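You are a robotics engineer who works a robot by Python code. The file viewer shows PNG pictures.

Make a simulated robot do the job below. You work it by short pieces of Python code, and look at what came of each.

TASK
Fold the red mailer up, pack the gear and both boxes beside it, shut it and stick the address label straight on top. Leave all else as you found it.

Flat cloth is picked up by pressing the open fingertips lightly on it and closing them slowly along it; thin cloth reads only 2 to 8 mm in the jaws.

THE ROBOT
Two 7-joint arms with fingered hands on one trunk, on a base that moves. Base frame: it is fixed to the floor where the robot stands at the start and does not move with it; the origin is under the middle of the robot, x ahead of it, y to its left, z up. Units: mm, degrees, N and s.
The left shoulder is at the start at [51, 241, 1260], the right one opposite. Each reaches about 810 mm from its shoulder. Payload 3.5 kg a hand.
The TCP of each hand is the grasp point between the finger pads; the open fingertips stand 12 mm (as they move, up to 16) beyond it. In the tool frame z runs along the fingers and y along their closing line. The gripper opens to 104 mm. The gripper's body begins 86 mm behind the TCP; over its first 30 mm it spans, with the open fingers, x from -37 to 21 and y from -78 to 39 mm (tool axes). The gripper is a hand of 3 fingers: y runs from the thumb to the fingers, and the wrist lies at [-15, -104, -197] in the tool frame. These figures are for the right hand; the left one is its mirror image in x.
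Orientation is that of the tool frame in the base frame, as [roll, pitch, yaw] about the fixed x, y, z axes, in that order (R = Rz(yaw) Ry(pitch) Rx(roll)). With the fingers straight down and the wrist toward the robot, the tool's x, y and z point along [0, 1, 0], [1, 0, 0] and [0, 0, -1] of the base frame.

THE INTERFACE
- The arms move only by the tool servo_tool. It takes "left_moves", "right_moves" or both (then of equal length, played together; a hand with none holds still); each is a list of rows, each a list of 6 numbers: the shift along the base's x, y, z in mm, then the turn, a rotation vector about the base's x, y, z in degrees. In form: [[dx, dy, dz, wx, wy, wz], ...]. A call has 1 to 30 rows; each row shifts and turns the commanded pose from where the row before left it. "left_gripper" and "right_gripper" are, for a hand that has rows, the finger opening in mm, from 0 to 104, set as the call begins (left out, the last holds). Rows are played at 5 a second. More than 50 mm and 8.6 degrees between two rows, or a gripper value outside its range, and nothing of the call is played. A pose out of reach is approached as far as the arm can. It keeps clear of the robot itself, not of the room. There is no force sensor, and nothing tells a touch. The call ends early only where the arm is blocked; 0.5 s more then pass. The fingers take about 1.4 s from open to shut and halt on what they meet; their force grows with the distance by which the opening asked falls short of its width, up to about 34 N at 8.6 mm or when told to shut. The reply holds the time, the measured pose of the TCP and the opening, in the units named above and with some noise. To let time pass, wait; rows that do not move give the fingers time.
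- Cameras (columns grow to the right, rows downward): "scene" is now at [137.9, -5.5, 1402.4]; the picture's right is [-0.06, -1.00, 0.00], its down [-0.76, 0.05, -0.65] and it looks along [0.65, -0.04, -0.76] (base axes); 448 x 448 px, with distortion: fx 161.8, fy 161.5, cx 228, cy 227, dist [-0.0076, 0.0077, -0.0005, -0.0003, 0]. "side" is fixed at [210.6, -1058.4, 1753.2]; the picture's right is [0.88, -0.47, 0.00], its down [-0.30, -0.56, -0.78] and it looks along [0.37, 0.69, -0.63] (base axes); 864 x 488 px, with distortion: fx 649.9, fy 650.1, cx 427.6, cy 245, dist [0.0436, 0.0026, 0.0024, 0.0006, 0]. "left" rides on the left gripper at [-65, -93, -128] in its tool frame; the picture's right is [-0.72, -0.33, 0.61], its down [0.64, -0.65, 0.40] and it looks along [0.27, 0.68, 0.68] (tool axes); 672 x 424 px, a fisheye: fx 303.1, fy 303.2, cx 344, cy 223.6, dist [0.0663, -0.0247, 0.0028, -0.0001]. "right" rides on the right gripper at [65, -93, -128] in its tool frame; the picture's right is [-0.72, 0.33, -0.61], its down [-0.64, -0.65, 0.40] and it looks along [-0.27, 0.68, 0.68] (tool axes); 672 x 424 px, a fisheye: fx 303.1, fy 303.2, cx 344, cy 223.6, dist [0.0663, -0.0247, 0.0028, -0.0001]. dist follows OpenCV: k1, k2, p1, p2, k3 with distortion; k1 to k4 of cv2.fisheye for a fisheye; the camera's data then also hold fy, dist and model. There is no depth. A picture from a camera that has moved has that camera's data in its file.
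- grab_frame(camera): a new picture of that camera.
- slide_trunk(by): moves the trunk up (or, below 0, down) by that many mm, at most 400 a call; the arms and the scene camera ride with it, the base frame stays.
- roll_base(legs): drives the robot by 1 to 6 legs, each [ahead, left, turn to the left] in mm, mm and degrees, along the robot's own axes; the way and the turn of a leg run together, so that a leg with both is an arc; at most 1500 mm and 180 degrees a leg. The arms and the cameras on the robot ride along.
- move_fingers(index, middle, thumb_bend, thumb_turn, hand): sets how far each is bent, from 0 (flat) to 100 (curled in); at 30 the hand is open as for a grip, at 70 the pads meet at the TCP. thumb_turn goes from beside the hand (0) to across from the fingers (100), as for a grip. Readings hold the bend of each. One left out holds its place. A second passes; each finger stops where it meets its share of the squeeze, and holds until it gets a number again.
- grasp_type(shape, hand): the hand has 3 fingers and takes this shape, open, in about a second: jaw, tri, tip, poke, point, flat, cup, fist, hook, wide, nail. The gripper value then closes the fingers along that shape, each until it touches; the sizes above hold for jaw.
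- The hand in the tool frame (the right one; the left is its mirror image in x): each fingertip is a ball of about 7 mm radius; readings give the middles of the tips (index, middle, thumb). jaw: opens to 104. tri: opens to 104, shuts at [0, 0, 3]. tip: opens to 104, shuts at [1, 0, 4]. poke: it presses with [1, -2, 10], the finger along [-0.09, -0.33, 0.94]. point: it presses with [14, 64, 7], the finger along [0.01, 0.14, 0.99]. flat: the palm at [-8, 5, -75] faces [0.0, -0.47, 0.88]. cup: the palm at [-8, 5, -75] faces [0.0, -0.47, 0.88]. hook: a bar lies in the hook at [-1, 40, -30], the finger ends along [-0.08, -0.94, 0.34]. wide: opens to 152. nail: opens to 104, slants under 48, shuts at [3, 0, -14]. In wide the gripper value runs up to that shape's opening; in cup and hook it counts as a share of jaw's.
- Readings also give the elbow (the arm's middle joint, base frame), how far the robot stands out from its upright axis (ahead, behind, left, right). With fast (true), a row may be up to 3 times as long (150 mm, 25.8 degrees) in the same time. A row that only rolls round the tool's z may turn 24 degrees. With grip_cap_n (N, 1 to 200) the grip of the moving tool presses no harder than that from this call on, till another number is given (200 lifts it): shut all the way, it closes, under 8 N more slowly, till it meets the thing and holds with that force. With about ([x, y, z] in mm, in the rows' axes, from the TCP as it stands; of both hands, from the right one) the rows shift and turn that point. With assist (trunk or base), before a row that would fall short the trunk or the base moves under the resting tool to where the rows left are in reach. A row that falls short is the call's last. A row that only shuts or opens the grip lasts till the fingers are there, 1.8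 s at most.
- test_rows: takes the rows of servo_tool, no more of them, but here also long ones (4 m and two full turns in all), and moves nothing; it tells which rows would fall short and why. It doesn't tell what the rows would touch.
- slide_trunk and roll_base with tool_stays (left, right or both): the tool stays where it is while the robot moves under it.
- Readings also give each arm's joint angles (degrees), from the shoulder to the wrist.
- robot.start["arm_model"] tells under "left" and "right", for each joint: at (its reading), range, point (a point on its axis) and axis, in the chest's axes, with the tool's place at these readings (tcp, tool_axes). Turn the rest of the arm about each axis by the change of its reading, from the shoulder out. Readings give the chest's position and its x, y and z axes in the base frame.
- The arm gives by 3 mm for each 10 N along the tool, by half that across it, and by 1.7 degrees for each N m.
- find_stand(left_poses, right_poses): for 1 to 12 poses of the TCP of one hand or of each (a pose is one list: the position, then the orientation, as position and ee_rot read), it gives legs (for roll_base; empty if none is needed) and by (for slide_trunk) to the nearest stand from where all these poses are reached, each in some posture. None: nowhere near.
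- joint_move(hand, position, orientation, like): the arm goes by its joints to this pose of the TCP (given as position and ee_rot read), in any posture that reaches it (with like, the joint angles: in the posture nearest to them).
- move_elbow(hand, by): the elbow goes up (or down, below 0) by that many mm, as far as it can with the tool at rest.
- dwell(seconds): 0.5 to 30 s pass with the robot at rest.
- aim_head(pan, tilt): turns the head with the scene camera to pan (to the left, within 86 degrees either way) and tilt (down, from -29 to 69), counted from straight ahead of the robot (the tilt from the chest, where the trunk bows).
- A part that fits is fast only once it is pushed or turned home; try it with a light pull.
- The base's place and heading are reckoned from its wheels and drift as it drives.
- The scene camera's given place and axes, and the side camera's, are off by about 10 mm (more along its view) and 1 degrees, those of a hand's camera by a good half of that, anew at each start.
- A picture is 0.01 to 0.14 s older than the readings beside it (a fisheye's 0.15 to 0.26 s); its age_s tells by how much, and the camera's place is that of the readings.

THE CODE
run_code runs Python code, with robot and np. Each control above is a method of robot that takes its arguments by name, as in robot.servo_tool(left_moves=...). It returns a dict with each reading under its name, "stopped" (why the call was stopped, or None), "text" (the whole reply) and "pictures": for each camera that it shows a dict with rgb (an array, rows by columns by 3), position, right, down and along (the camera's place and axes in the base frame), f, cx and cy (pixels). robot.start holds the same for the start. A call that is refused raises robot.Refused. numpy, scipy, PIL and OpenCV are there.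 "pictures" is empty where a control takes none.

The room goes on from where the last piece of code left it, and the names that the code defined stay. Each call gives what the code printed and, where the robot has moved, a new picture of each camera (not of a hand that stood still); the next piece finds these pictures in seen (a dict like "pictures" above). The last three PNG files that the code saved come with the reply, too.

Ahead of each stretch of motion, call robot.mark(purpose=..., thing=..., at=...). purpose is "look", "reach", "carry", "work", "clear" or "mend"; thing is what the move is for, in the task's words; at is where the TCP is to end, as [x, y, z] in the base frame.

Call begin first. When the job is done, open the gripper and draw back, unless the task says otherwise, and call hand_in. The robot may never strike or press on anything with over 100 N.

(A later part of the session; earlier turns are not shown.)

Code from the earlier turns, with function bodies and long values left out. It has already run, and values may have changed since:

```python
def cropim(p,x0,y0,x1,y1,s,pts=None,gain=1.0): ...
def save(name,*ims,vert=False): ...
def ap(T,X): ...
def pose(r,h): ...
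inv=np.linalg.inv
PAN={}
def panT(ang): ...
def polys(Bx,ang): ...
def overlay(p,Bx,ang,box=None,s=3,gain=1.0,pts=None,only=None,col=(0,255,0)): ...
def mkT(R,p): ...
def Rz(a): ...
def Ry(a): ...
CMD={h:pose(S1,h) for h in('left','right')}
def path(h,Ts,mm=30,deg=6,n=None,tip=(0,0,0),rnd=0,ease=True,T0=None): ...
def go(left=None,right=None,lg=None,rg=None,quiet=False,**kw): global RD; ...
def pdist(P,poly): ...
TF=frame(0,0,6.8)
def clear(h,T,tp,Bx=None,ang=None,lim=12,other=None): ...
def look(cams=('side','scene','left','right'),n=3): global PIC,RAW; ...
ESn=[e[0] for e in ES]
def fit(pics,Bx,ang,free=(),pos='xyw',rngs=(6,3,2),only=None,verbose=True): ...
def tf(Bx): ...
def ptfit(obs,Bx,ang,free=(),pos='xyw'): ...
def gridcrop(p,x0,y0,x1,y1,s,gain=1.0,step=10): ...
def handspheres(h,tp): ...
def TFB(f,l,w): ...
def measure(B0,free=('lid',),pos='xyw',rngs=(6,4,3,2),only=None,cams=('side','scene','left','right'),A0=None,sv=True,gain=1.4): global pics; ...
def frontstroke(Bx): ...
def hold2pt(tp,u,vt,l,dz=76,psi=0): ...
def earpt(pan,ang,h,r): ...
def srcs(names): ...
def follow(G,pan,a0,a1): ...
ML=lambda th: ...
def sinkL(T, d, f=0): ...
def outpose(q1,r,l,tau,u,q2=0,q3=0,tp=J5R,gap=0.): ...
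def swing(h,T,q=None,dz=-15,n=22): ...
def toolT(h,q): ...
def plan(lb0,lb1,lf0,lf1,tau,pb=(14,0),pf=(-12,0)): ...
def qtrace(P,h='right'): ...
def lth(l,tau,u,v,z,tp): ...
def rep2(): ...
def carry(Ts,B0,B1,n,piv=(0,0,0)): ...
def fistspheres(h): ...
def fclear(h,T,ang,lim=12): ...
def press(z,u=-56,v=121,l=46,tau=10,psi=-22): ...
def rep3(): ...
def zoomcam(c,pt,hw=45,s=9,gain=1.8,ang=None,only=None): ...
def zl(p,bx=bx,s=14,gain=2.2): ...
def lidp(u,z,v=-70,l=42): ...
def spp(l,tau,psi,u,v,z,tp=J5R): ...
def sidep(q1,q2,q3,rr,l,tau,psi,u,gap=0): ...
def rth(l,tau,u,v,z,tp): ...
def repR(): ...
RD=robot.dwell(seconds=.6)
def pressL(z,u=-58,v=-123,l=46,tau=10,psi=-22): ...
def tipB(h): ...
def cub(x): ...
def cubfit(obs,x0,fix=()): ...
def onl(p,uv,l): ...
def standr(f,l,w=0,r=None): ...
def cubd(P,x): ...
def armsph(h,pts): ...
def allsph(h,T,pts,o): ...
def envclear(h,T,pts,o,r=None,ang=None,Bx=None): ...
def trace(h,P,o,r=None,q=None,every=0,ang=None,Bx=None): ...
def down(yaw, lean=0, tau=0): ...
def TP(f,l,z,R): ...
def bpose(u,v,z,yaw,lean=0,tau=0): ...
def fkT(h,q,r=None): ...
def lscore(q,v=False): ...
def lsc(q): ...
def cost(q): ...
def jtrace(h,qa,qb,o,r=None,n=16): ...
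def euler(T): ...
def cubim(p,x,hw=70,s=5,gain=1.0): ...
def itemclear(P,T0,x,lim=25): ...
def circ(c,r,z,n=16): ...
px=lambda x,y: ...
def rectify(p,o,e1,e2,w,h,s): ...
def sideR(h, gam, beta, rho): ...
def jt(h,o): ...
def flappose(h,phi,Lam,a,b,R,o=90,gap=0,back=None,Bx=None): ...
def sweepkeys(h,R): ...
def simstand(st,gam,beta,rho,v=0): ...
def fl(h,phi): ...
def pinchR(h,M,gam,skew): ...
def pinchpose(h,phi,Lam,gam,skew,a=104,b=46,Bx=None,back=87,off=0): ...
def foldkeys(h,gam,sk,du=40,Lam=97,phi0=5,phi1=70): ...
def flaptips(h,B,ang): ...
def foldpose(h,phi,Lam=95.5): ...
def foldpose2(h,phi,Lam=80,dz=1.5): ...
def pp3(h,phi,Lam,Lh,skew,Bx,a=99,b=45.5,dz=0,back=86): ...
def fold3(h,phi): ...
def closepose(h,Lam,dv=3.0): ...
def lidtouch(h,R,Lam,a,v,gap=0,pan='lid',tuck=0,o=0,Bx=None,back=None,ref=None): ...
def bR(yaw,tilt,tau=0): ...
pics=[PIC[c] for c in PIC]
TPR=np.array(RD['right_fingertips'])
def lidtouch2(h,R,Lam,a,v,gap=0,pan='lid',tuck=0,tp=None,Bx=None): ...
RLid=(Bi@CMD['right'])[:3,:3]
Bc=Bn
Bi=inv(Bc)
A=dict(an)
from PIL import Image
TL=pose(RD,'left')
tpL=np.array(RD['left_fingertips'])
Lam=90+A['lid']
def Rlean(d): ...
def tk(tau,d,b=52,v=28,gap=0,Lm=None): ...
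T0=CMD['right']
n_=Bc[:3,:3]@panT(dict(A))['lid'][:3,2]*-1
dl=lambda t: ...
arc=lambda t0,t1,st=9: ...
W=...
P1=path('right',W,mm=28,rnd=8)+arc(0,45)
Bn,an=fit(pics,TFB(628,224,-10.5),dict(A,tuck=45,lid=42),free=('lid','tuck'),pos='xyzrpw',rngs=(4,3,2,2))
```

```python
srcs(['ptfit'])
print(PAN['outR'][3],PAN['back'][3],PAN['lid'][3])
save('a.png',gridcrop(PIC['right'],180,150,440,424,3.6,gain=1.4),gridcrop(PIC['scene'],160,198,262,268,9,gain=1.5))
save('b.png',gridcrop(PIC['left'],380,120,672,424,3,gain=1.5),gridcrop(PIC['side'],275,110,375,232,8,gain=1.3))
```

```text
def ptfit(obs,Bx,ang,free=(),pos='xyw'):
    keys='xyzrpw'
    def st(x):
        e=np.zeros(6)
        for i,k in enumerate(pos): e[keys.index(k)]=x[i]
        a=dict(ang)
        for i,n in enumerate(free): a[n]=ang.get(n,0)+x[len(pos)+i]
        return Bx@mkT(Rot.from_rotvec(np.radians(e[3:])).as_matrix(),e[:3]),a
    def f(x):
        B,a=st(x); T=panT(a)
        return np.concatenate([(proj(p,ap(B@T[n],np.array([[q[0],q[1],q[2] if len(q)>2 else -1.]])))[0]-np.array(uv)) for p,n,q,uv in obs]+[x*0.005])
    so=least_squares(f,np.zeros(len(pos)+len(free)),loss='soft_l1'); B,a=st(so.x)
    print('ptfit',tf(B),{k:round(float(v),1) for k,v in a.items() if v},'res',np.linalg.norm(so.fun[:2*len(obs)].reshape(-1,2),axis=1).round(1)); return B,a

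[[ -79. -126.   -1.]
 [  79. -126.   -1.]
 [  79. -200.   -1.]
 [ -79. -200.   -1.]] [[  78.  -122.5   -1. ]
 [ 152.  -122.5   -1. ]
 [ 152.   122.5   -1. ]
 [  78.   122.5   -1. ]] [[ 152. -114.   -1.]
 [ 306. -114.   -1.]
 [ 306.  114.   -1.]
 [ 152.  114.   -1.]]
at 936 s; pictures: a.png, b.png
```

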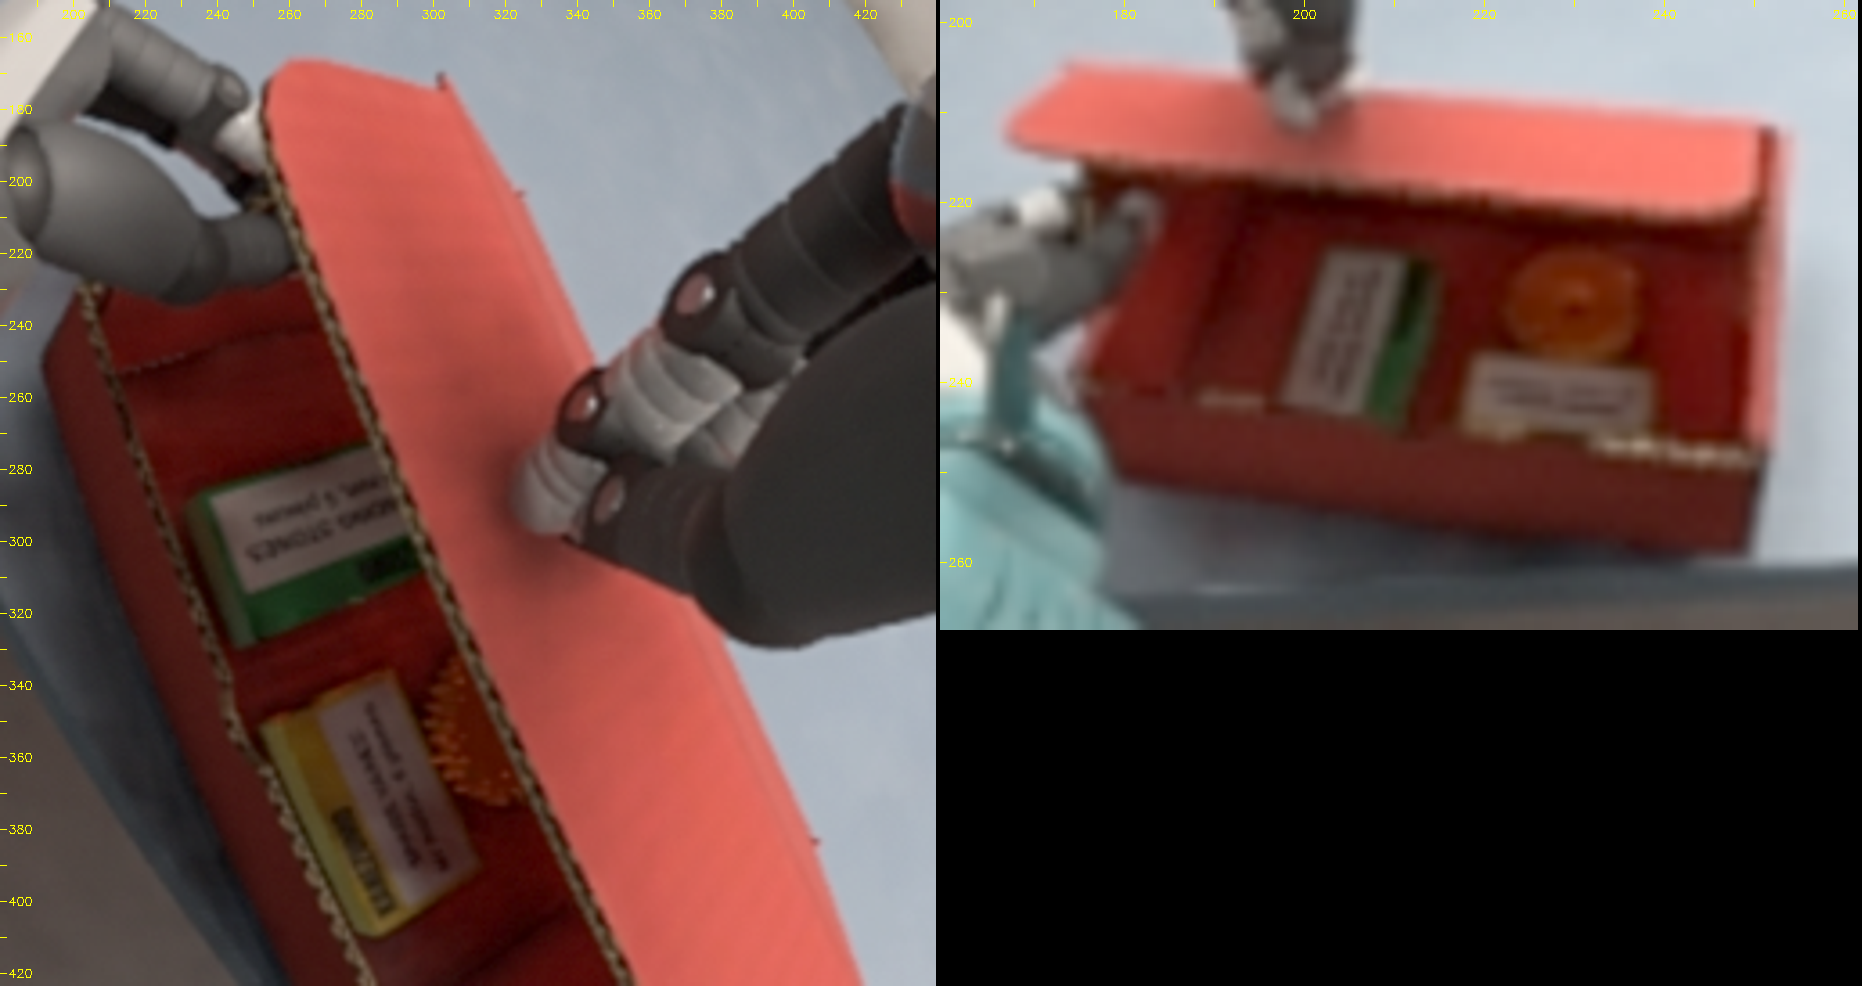

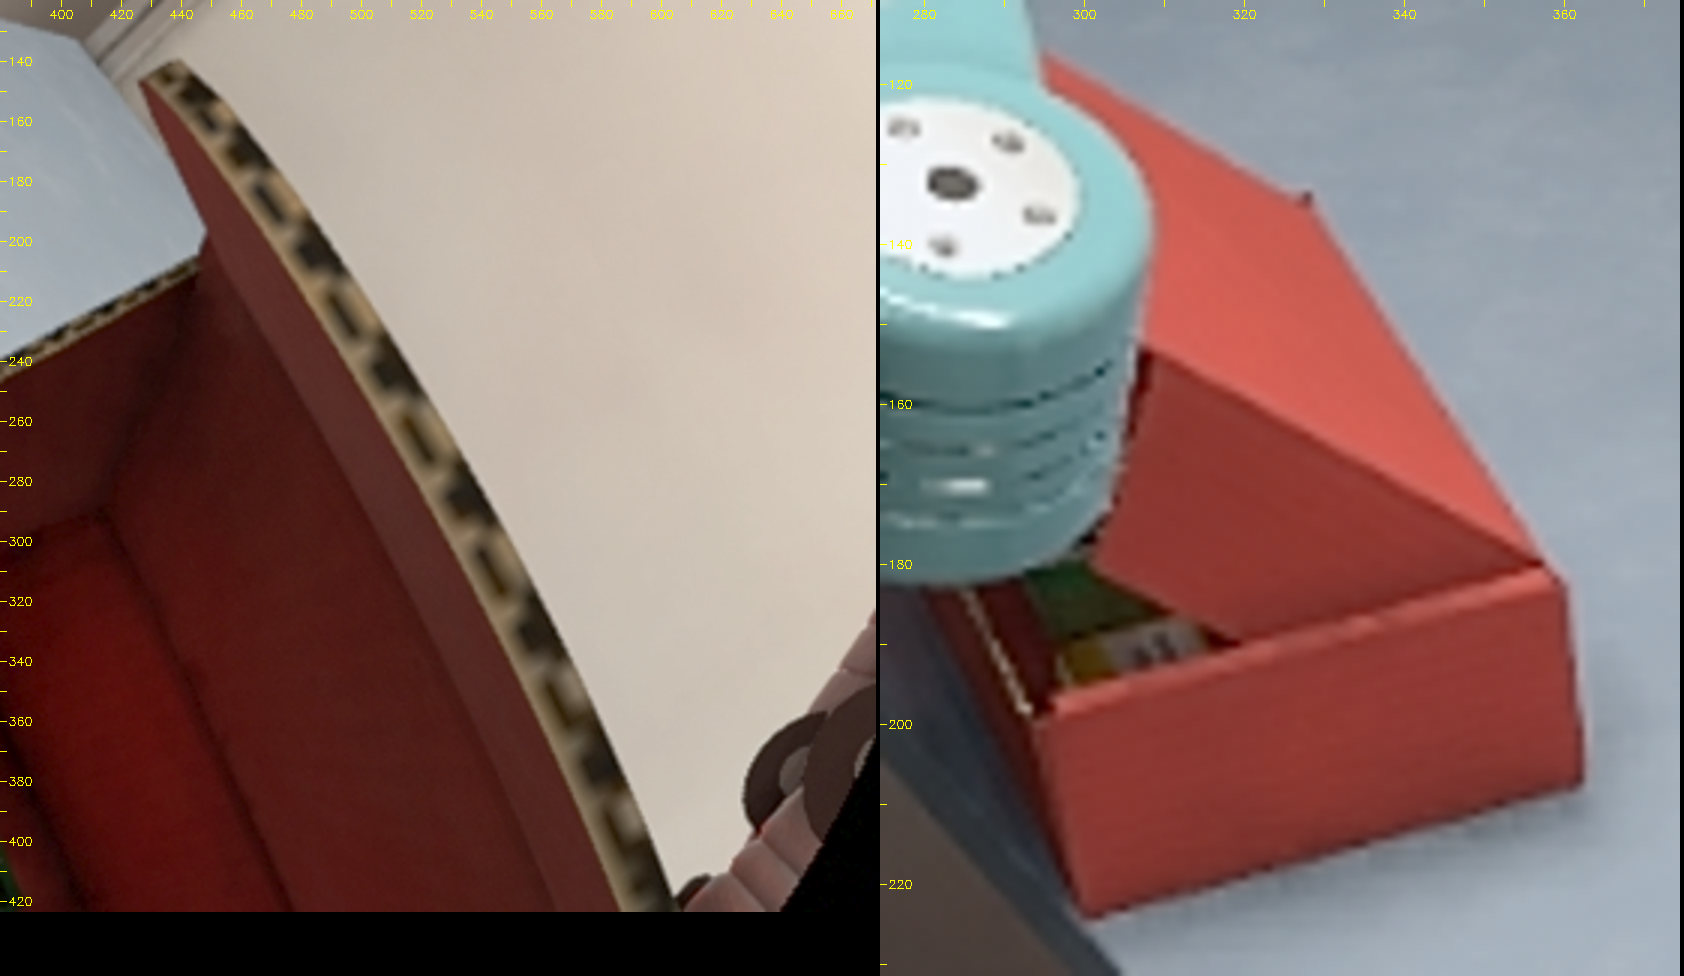

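```python
S,Sc,Lc,Rc=PIC['side'],PIC['scene'],PIC['left'],PIC['right']
obs=[(S,'outR',(-79,-126,-2),(300.2,224.3)),(S,'outR',(79,-126,-2),(362.5,207.4)),(S,'outR',(-79,-200,-2),(296.6,198.3)),(S,'back',(152,-122.5,-2),(358.5,181)),(S,'back',(152,122.5,-2),(328,133.5)),
(S,'dustR',(275,-180),(301.5,180.5)),
(Rc,'front',(-78,122.5,-2),(191.5,251)),(Rc,'front',(-142,0),(244,353)),(Rc,'back',(152,122.5,-1),(325,203)),(Rc,'back',(152,-122.5,-1),(407,383.5)),(Rc,'lid',(306,114,-2),(302.5,171)),(Rc,'tuck',(368,104),(255.5,169.5)),
(Sc,'front',(-78,122.5,-2),(179.5,251)),(Sc,'front',(-78,-124,-2),(249.5,259)),(Sc,'front',(-152,-122.5),(250.5,248.5)),(Sc,'lid',(306,114,-2),(173.5,204.7)),(Sc,'tuck',(368,104),(167.3,213)),(Sc,'tuck',(368,-104),(249,220.5)),(Sc,'lid',(306,-112,-2),(250.7,211.7))]
Bn,an=ptfit(obs,Bn,an,free=('lid','tuck','front'),pos='xyzrpw')
print(ap(inv(TF)@Bn,[[-78,-126,0],[78,-126,0],[78,126,0],[-78,126,0]]).round(1))
save('a.png',overlay(PIC['side'],Bn,an,s=4),overlay(PIC['scene'],Bn,an,s=5.5,gain=1.4))
save('b.png',overlay(PIC['left'],Bn,an,box=(150,60,672,424),s=1.8,gain=1.5),overlay(PIC['right'],Bn,an,box=(150,120,500,424),s=2.2,gain=1.3))
for h in ('left','right'): print(h,ap(inv(Bn)@pose(RD,h),np.array(RD[h+'_fingertips'])).round(1))
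print(ap(inv(Bn@panT(an)['tuck'])@pose(RD,'right'),np.array(RD['right_fingertips'])).round(1)-[306,0,0])
```

```text
Traceback (most recent call last):
  File "code363", line 6, in <module>
    Bn,an=ptfit(obs,Bn,an,free=('lid','tuck','front'),pos='xyzrpw')
          ~~~~~^^^^^^^^^^^^^^^^^^^^^^^^^^^^^^^^^^^^^^^^^^^^^^^^^^^^
  File "code94", line 12, in ptfit
    so=least_squares(f,np.zeros(len(pos)+len(free)),loss='soft_l1'); B,a=st(so.x)
  File "code94", line 11, in f
    return np.concatenate([(proj(p,ap(B@T[n],np.array([[q[0],q[1],q[2] if len(q)>2 else -1.]])))[0]-np.array(uv)) for p,n,q,uv in obs]+[x*0.005])
                            ~~~~^^^^^^^^^^^^^^^^^^^^^^^^^^^^^^^^^^^^^^^^^^^^^^^^^^^^^^^^^^^^^^^^
  File "code2", line 25, in proj
    X=np.array(X,float).reshape(-1,3); c=(X-np.array(p['position']))@Rc(p).T
                                                                     ~~^^^
TypeError: 'dict' object is not callable
at 936 s; pictures: none, as the robot has not moved
```

```python
import linecache,re
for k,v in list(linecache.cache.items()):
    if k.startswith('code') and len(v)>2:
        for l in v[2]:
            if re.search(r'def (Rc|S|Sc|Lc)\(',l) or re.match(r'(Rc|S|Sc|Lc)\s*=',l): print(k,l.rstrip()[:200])
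import types
for n,f in list(globals().items()):
    if isinstance(f,types.FunctionType):
        def names(c):
            s=set(c.co_names)
            for k in c.co_consts:
                if isinstance(k,types.CodeType): s|=names(k)
            return s
        u=names(f.__code__)&{'Rc','S','Sc','Lc','W','P1','T0','n_','dl','arc','tk','Lam','TL','tpL','P','r_','nm','dd','Pm','obs'}
        if u: print(n,u)
```

```text
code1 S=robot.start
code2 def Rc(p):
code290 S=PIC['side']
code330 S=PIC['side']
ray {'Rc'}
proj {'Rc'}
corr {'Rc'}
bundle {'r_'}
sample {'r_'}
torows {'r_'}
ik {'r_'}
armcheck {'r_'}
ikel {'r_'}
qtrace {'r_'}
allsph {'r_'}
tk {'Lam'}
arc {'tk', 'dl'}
at 936 s; pictures: none, as the robot has not moved
```

```python
L_=linecache.cache['code2'][2]; i=[k for k,l in enumerate(L_) if l.startswith('def Rc(')][0]; j=i+1
while L_[j].startswith(' '): j+=1
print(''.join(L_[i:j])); exec(''.join(L_[i:j]))
Bn,an=ptfit(obs,Bn,an,free=('lid','tuck','front'),pos='xyzrpw')
print(ap(inv(TF)@Bn,[[-78,-126,0],[78,-126,0],[78,126,0],[-78,126,0]]).round(1))
save('a.png',overlay(PIC['side'],Bn,an,s=4),overlay(PIC['scene'],Bn,an,s=5.5,gain=1.4))
save('b.png',overlay(PIC['left'],Bn,an,box=(150,60,672,424),s=1.8,gain=1.5),overlay(PIC['right'],Bn,an,box=(150,120,500,424),s=2.2,gain=1.3))
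for h in ('left','right'): print(h,ap(inv(Bn)@pose(RD,h),np.array(RD[h+'_fingertips'])).round(1))
print(ap(inv(Bn@panT(an)['tuck'])@pose(RD,'right'),np.array(RD['right_fingertips'])).round(1)-[306,0,0])
```

```text
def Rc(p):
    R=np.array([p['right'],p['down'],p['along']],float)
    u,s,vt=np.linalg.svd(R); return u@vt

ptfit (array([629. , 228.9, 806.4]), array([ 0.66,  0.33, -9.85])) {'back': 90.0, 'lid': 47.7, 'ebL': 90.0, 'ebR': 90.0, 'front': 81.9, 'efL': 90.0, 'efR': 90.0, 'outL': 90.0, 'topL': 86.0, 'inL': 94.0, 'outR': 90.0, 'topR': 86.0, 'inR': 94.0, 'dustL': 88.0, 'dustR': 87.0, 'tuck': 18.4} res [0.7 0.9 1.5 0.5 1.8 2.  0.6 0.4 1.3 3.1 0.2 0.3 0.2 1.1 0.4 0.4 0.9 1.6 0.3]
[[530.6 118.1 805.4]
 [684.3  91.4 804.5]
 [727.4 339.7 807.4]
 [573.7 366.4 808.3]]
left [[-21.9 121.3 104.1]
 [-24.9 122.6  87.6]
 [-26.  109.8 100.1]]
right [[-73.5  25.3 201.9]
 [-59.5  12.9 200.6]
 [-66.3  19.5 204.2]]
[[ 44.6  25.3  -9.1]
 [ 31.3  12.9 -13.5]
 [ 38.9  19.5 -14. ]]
at 936 s; pictures: a.png, b.png
```

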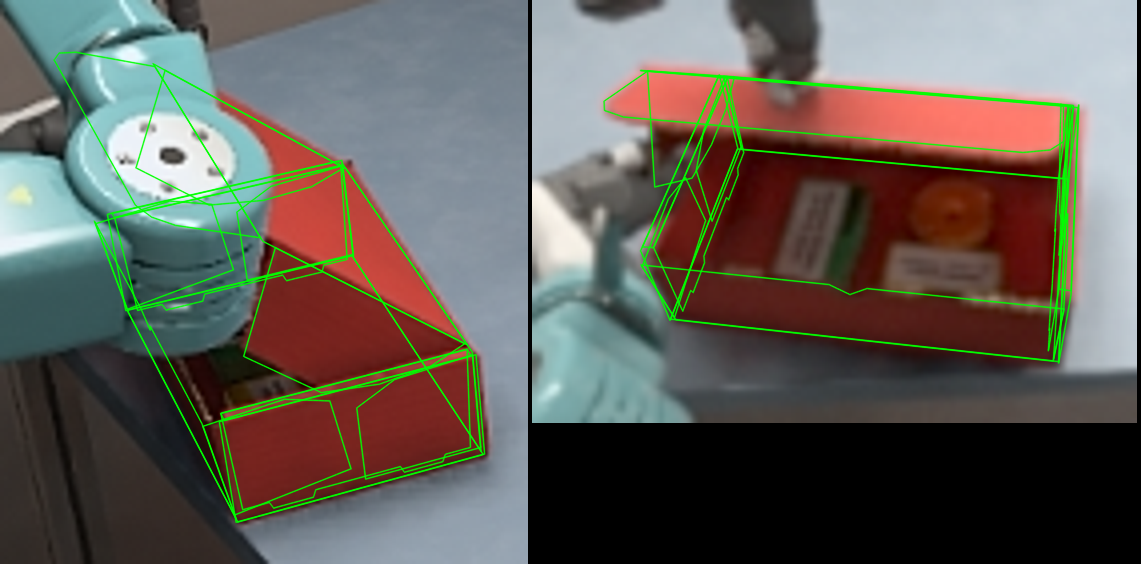

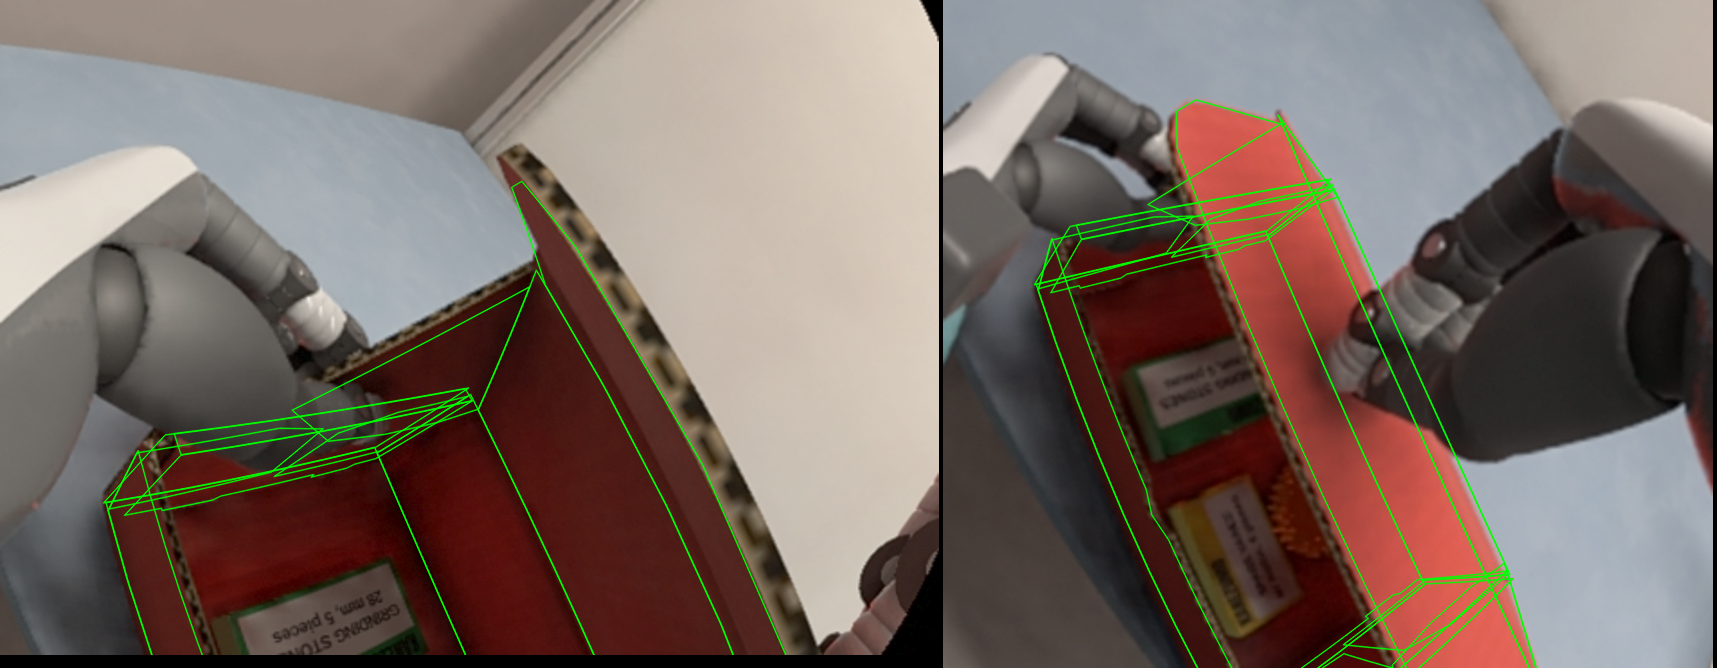

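```python
an['front']=86.5
print(sorted(set(ESn)))
for pos in ('xyw','xyzpw','xyzrpw'):
    B2,a2=fit([PIC['side']],TFB(629,226,-10),an,free=('lid',),pos=pos,rngs=(3,2,1.5),only=('outR','back','lid','dustR','topR')); print(tf(B2))
B2,a2=fit([PIC['side']],TFB(629,226,-10),an,free=('lid',),pos='xyw',rngs=(3,2,1.5),only=('outR','back','lid','dustR','topR'))
save('a.png',overlay(PIC['side'],B2,a2,box=(280,105,380,235),s=7,only=('outR','back','lid','dustR','topR','front')),cropim(PIC['side'],280,170,390,250,8,gain=0.8))
```

```text
['back', 'dustL', 'dustR', 'ebL', 'ebR', 'efL', 'efR', 'floor', 'front', 'inL', 'inR', 'lid', 'outL', 'outR', 'topL', 'topR', 'tuck']
fit {'x': np.float64(3.4), 'y': np.float64(2.1), 'w': np.float64(-0.8), 'lid': np.float64(-3.0)} sd [0.4 1.  0.3 0.6] n [124] med 0.09 {'back': 90, 'lid': np.float64(44.7), 'ebL': 90, 'ebR': 90, 'front': 86.5, 'efL': 90, 'efR': 90, 'outL': 90, 'topL': 86, 'inL': 94, 'outR': 90, 'topR': 86, 'inR': 94, 'dustL': 88, 'dustR': 87, 'tuck': np.float64(18.4)}
(array([632.8, 227.5, 803.2]), array([  0.  ,   0.  , -10.76]))
fit {'x': np.float64(-4.2), 'y': np.float64(-21.9), 'z': np.float64(18.1), 'p': np.float64(-0.5), 'w': np.float64(-0.7), 'lid': np.float64(-1.9)} sd [ 3.9 10.6  7.9  0.9  0.3  1.4] n [124] med 0.12 {'back': 90, 'lid': np.float64(45.9), 'ebL': 90, 'ebR': 90, 'front': 86.5, 'efL': 90, 'efR': 90, 'outL': 90, 'topL': 86, 'inL': 94, 'outR': 90, 'topR': 86, 'inR': 94, 'dustL': 88, 'dustR': 87, 'tuck': np.float64(18.4)}
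(array([621. , 205.1, 821.3]), array([  0.  ,  -0.55, -10.7 ]))
fit {'x': np.float64(-3.3), 'y': np.float64(-22.4), 'z': np.float64(16.5), 'r': np.float64(-0.9), 'p': np.float64(-0.7), 'w': np.float64(-1.0), 'lid': np.float64(-2.9)} sd [ 4.5 11.6  9.5  1.1  0.9  0.6  1.5] n [126] med 0.11 {'back': 90, 'lid': np.float64(44.8), 'ebL': 90, 'ebR': 90, 'front': 86.5, 'efL': 90, 'efR': 90, 'outL': 90, 'topL': 86, 'inL': 94, 'outR': 90, 'topR': 86, 'inR': 94, 'dustL': 88, 'dustR': 87, 'tuck': np.float64(18.4)}
(array([621.8, 204.6, 819.7]), array([ -0.91,  -0.69, -11.03]))
fit {'x': np.float64(3.4), 'y': np.float64(2.1), 'w': np.float64(-0.8), 'lid': np.float64(-3.0)} sd [0.4 1.  0.3 0.6] n [124] med 0.09 {'back': 90, 'lid': np.float64(44.7), 'ebL': 90, 'ebR': 90, 'front': 86.5, 'efL': 90, 'efR': 90, 'outL': 90, 'topL': 86, 'inL': 94, 'outR': 90, 'topR': 86, 'inR': 94, 'dustL': 88, 'dustR': 87, 'tuck': np.float64(18.4)}
at 936 s; pictures: a.png
```

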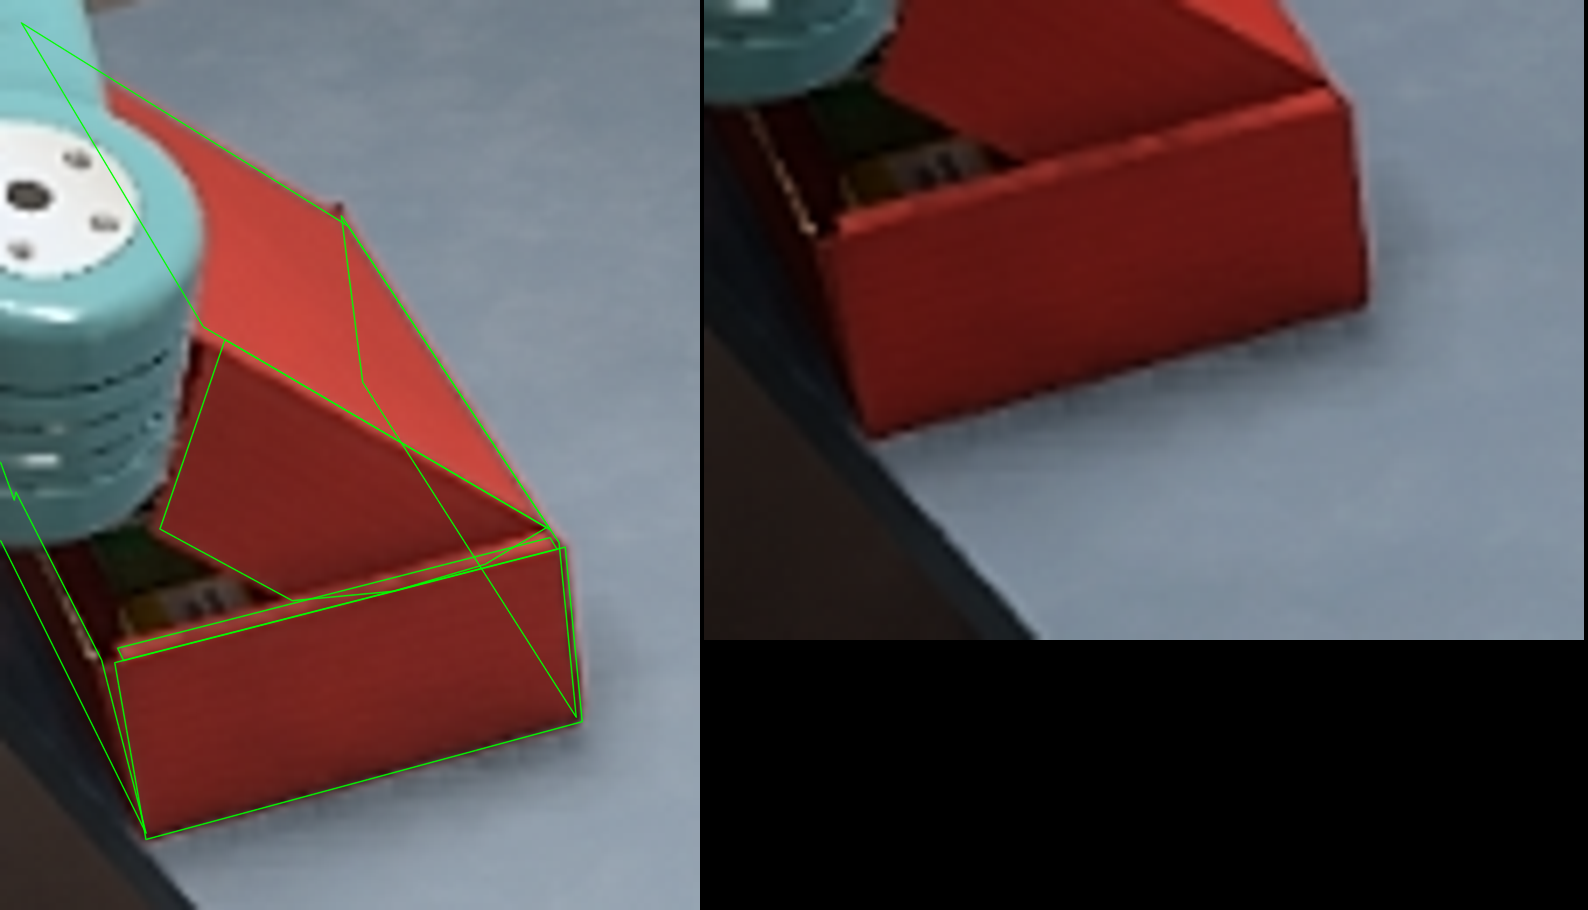

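```python
B1=TFB(629,226.5,-10.4); A1=dict(A,lid=45.3,tuck=21); Lam=135.3
def tkB(Bx,tau,d,b,v,Lm,gap=0):
    R=Bc[:3,:3]@Ry(-d)@Bi[:3,:3]@RLid
    return lidtouch2('right',R,Lm,b,v,gap=gap,pan='tuck',tuck=tau,tp=TPR,Bx=Bx)
Tn=pose(RD,'right'); print(ap(inv(B1@panT(A1)['tuck'])@Tn,TPR).round(1)-[306,0,0])
for tau in (18,21,24):
    T,_=tkB(B1,tau,dl(45),40,21,Lam); print(tau,(T[:3,3]-Tn[:3,3]).round(1))
piv=ap(pose(RD,'left'),[0,0,3.3]); print(ap(inv(B1),piv).round())
def boxat(s,dyaw,df):
    Tz=mkT(Rz(dyaw*s),np.zeros(3)); Tp=mkT(np.eye(3),piv); return mkT(np.eye(3),TF[:3,0]*df*s)@Tp@Tz@inv(Tp)@B1
print(tf(boxat(1,6.5,10)))
PR_=[];PL_=[]
for s in np.linspace(0,1,7)[1:]:
    tau=21+36*s; T,ang=tkB(boxat(s,6.5,10),tau,dl(45)+4*s,40+1*s,21,Lam); PR_.append(T); PL_.append(mkT(CMD['left'][:3,:3],CMD['left'][:3,3]+TF[:3,0]*10*s+[0,0,1.5*s]))
    print(round(tau),ap(Bi,T[:3,3]).round(1),clear('right',T,TPR,None,None,lim=200,other=(PL_[-1],tpL)).get('hand'))
print(ap(Bi,CMD['right'][:3,3]).round(1))
```

```text
[[ 44.5  26.   -6.8]
 [ 36.8  10.3 -12.2]
 [ 44.3  17.1 -10. ]]
18 [4.3 3.2 2.7]
21 [2.8 3.3 0.9]
24 [ 1.5  3.4 -0.9]
[-24. 120. 105.]
(array([652.9, 227.5, 803.2]), array([ 0. ,  0. , -3.9]))
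27 [-71.8  28.7 206.1] (49, 'thumb1/cam')
33 [-70.7  28.  202.1] (48, 'thumb1/cam')
39 [-69.2  27.2 197.8] (48, 'thumb1/cam')
45 [-67.1  26.4 193.4] (49, 'thumb1/cam')
51 [-64.6  25.5 188.8] (49, 'thumb1/cam')
57 [-61.5  24.6 184.1] (50, 'thumb1/cam')
[-75.5  26.6 206.3]
at 936 s; pictures: none, as the robot has not moved
```

```python
robot.mark(purpose='work',thing='tuck flap of the red mailer',at=[float(x) for x in PR_[-1][:3,3]])
r=go(left=PL_,right=PR_)
def meas2(B0,A0,free=('lid','tuck'),rngs=(5,3,2,2),only=None,cams=('side','scene','right')):
    global pics
    look(); pics=[PIC[c] for c in cams]
    B,a=fit(pics,B0,A0,free=free,pos='xyw',rngs=rngs,only=only); print(tf(B))
    save('a.png',overlay(PIC['side'],B,a,s=4),overlay(PIC['scene'],B,a,s=5.5,gain=1.4))
    save('b.png',overlay(PIC['left'],B,a,box=(150,60,672,424),s=1.8,gain=1.5),overlay(PIC['right'],B,a,box=(150,120,500,424),s=2.2,gain=1.3))
    for h in ('left','right'): print(h,ap(inv(B)@pose(RD,h),np.array(RD[h+'_fingertips'])).round(1))
    return B,a
Bn,an=meas2(boxat(1,5,10),dict(A1,tuck=52))
```

```text
t 937.5 stopped None base [49.0, 201.3, 7.3] chest [100.7, 208.2, 1172.7]
  left [588.2, 422.6, 910.4] [-142.7, 70.5, -160.7] open 0.1 jaw bend [71.0, 71.0, 69.0, 100.0] q [22.4, 21.9, -40.0, 116.8, -32.3, -71.3, 148.9] elb [163.9, 553.7, 893.0]
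  right [540.3, 324.8, 993.3] [176.3, 1.4, 121.1] open 0.0 jaw bend [73.0, 71.0, 73.0, 100.0] q [87.6, 10.3, -75.0, 102.1, 44.5, -87.0, 61.0] elb [450.6, -17.9, 1116.2]
  err left [-0.5 -1.5 -1.6] [ 0.4 -0.2  0.2]
  err right [-4.2  2.8  6. ] [ 0.2 -0.1  0.1]
fit {'x': np.float64(-12.3), 'y': np.float64(-3.6), 'w': np.float64(-7.9), 'lid': np.float64(1.5), 'tuck': np.float64(-6.9)} sd [0.4 0.4 0.2 0.1 2. ] n [298, 551, 72] med 0.67 {'back': 90, 'lid': np.float64(46.8), 'ebL': 90, 'ebR': 90, 'front': 86.5, 'efL': 90, 'efR': 90, 'outL': 90, 'topL': 86, 'inL': 94, 'outR': 90, 'topR': 86, 'inR': 94, 'dustL': 88, 'dustR': 87, 'tuck': np.float64(45.1)}
(array([637.1, 224.7, 803.2]), array([  0.  ,   0.  , -13.34]))
left [[-27.7 122.1 112. ]
 [-32.8 123.7  93.7]
 [-32.  111.1 105. ]]
right [[-74.5  21.8 188.3]
 [-57.8  12.  188.2]
 [-65.   19.1 190.5]]
at 937 s; pictures: scene, right, left, side, a.png, b.png
```

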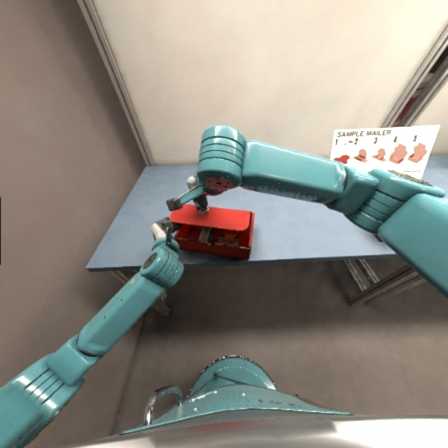

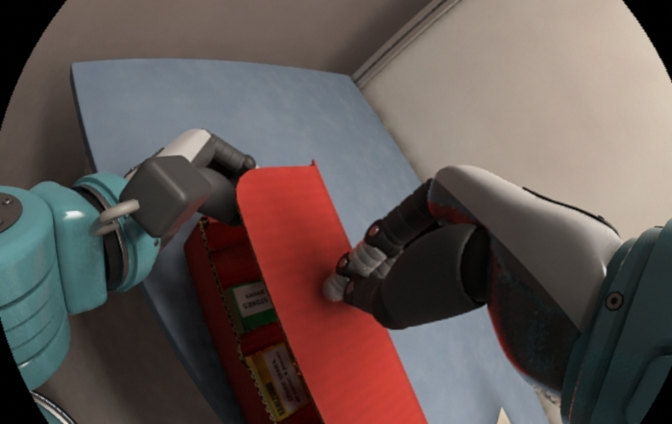

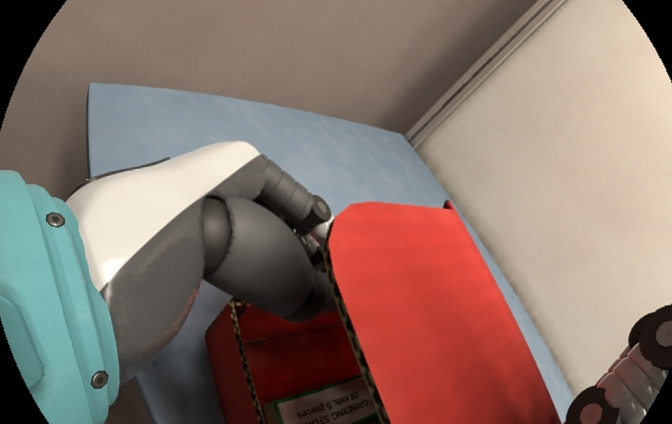

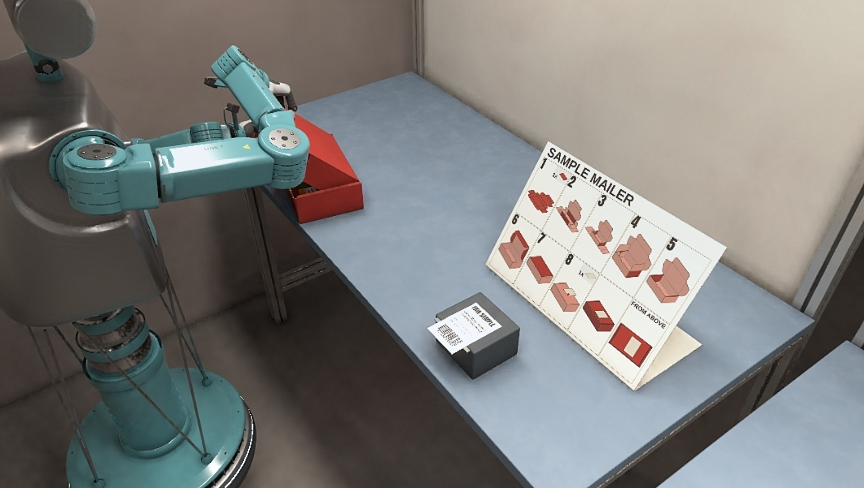

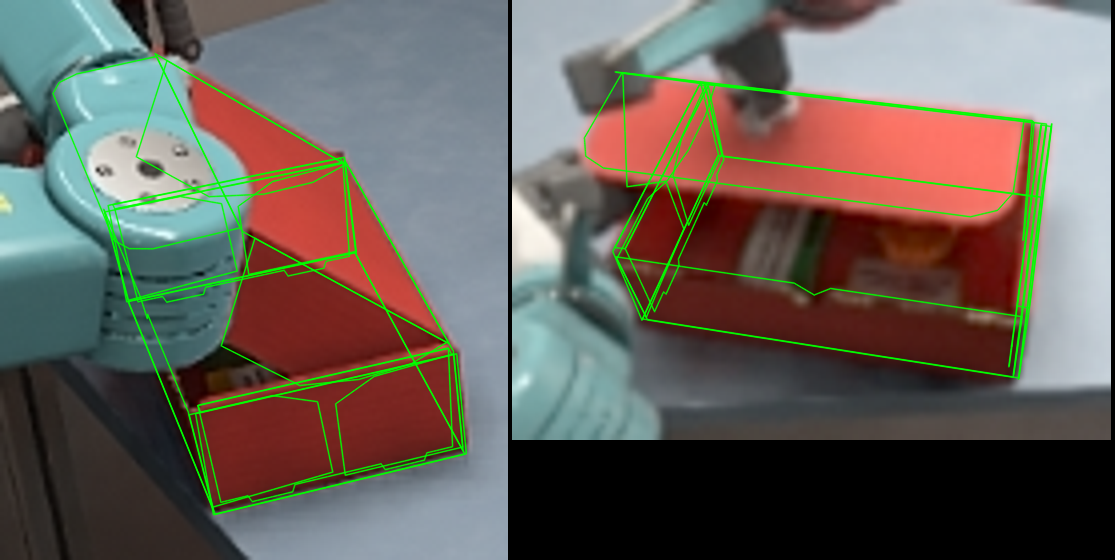

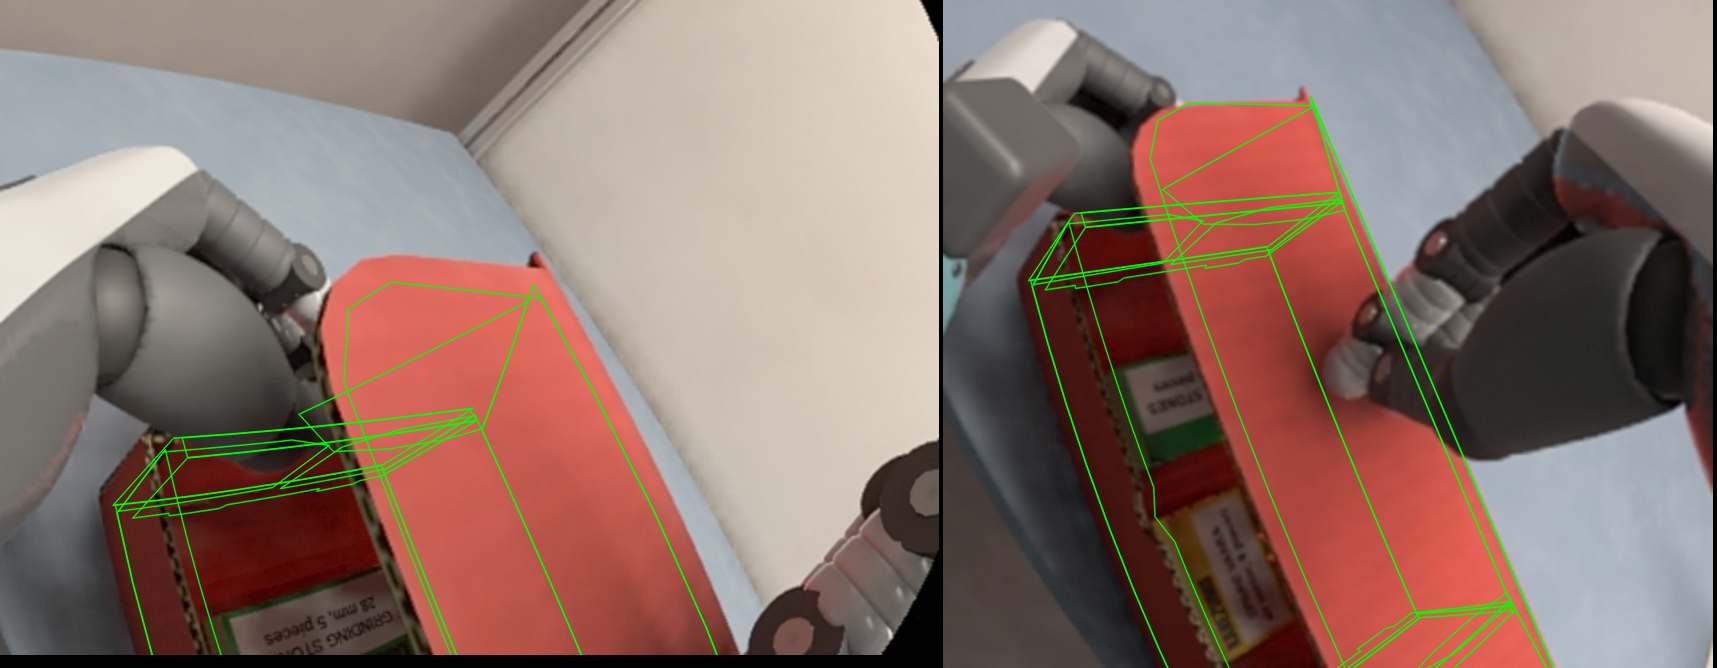

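```python
B1=TFB(634.5,225,-12.6); Lam=136.3; Tn=pose(RD,'right')
print(ap(inv(B1@panT(dict(A,lid=46.3,tuck=45))['tuck'])@Tn,TPR).round(1)-[306,0,0])
T_,_=tkB(B1,45,13,36,18,Lam); print((T_[:3,3]-Tn[:3,3]).round(1),(T_[:3,3]-CMD['right'][:3,3]).round(1))
piv=ap(pose(RD,'left'),[0,0,3.3]); off=CMD['right'][:3,3]-T_[:3,3]
PR_=[]
for s in np.linspace(0,1,7)[1:]:
    tau=45+32*s; T,ang=tkB(boxat(s,5,0),tau,13+6*s,36,18,Lam); T[:3,3]+=off; PR_.append(T)
    print(round(tau),ap(Bi,T[:3,3]).round(1),clear('right',T,TPR,None,None,lim=200,other=(CMD['left'],tpL)).get('hand'))
print(ap(Bi,CMD['right'][:3,3]).round(1))
robot.mark(purpose='work',thing='tuck flap of the red mailer',at=[float(x) for x in PR_[-1][:3,3]])
r=go(right=PR_)
Bn,an=meas2(boxat(1,3,0),dict(A1,lid=47,tuck=72))
```

```text
[[ 33.2  26.5  -8.2]
 [ 23.5  11.3 -10.3]
 [ 31.5  17.7 -11. ]]
[-6.4  0.5  0.7] [-10.7   3.3   6.7]
50 [-60.8  23.8 180.4] (43, 'cam/cam')
56 [-59.8  23.  176.7] (40, 'cam/cam')
61 [-58.4  22.1 173. ] (37, 'cam/cam')
66 [-56.6  21.2 169.3] (35, 'cam/cam')
72 [-54.7  20.4 166.2] (33, 'cam/cam')
77 [-52.5  19.5 163.1] (32, 'cam/cam')
[-61.5  24.6 184.1]
t 939.4 stopped None base [49.0, 201.2, 7.3] chest [100.5, 207.7, 1172.6]
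  right [550.3, 319.4, 975.4] [169.2, 4.6, 117.1] open 0.0 jaw bend [73.0, 72.0, 73.0, 100.0] q [85.7, 10.9, -80.0, 105.9, 32.7, -87.9, 67.4] elb [446.0, -20.4, 1103.6]
  err left [ 0.  -1.  -3.4] [ 0.7 -0.   0.5]
  err right [-3.5  2.1  9.1] [ 0.3 -0.7  0.2]
fit {'x': np.float64(4.4), 'y': np.float64(-1.1), 'w': np.float64(1.7), 'lid': np.float64(0.4), 'tuck': np.float64(-0.8)} sd [0.3 0.4 0.2 0.1 2.4] n [277, 609, 92] med 0.99 {'back': 90, 'lid': np.float64(47.4), 'ebL': 90, 'ebR': 90, 'front': 86.5, 'efL': 90, 'efR': 90, 'outL': 90, 'topL': 86, 'inL': 94, 'outR': 90, 'topR': 86, 'inR': 94, 'dustL': 88, 'dustR': 87, 'tuck': np.float64(71.2)}
(array([645.1, 223.3, 803.2]), array([ 0.  ,  0.  , -7.88]))
left [[-23.5 125.5 108.9]
 [-27.1 128.6  91.2]
 [-27.9 114.2 105.1]]
right [[-69.6  24.3 169.7]
 [-56.5  10.9 171.2]
 [-61.   20.1 173.1]]
at 939 s; pictures: scene, right, side, a.png, b.png
```

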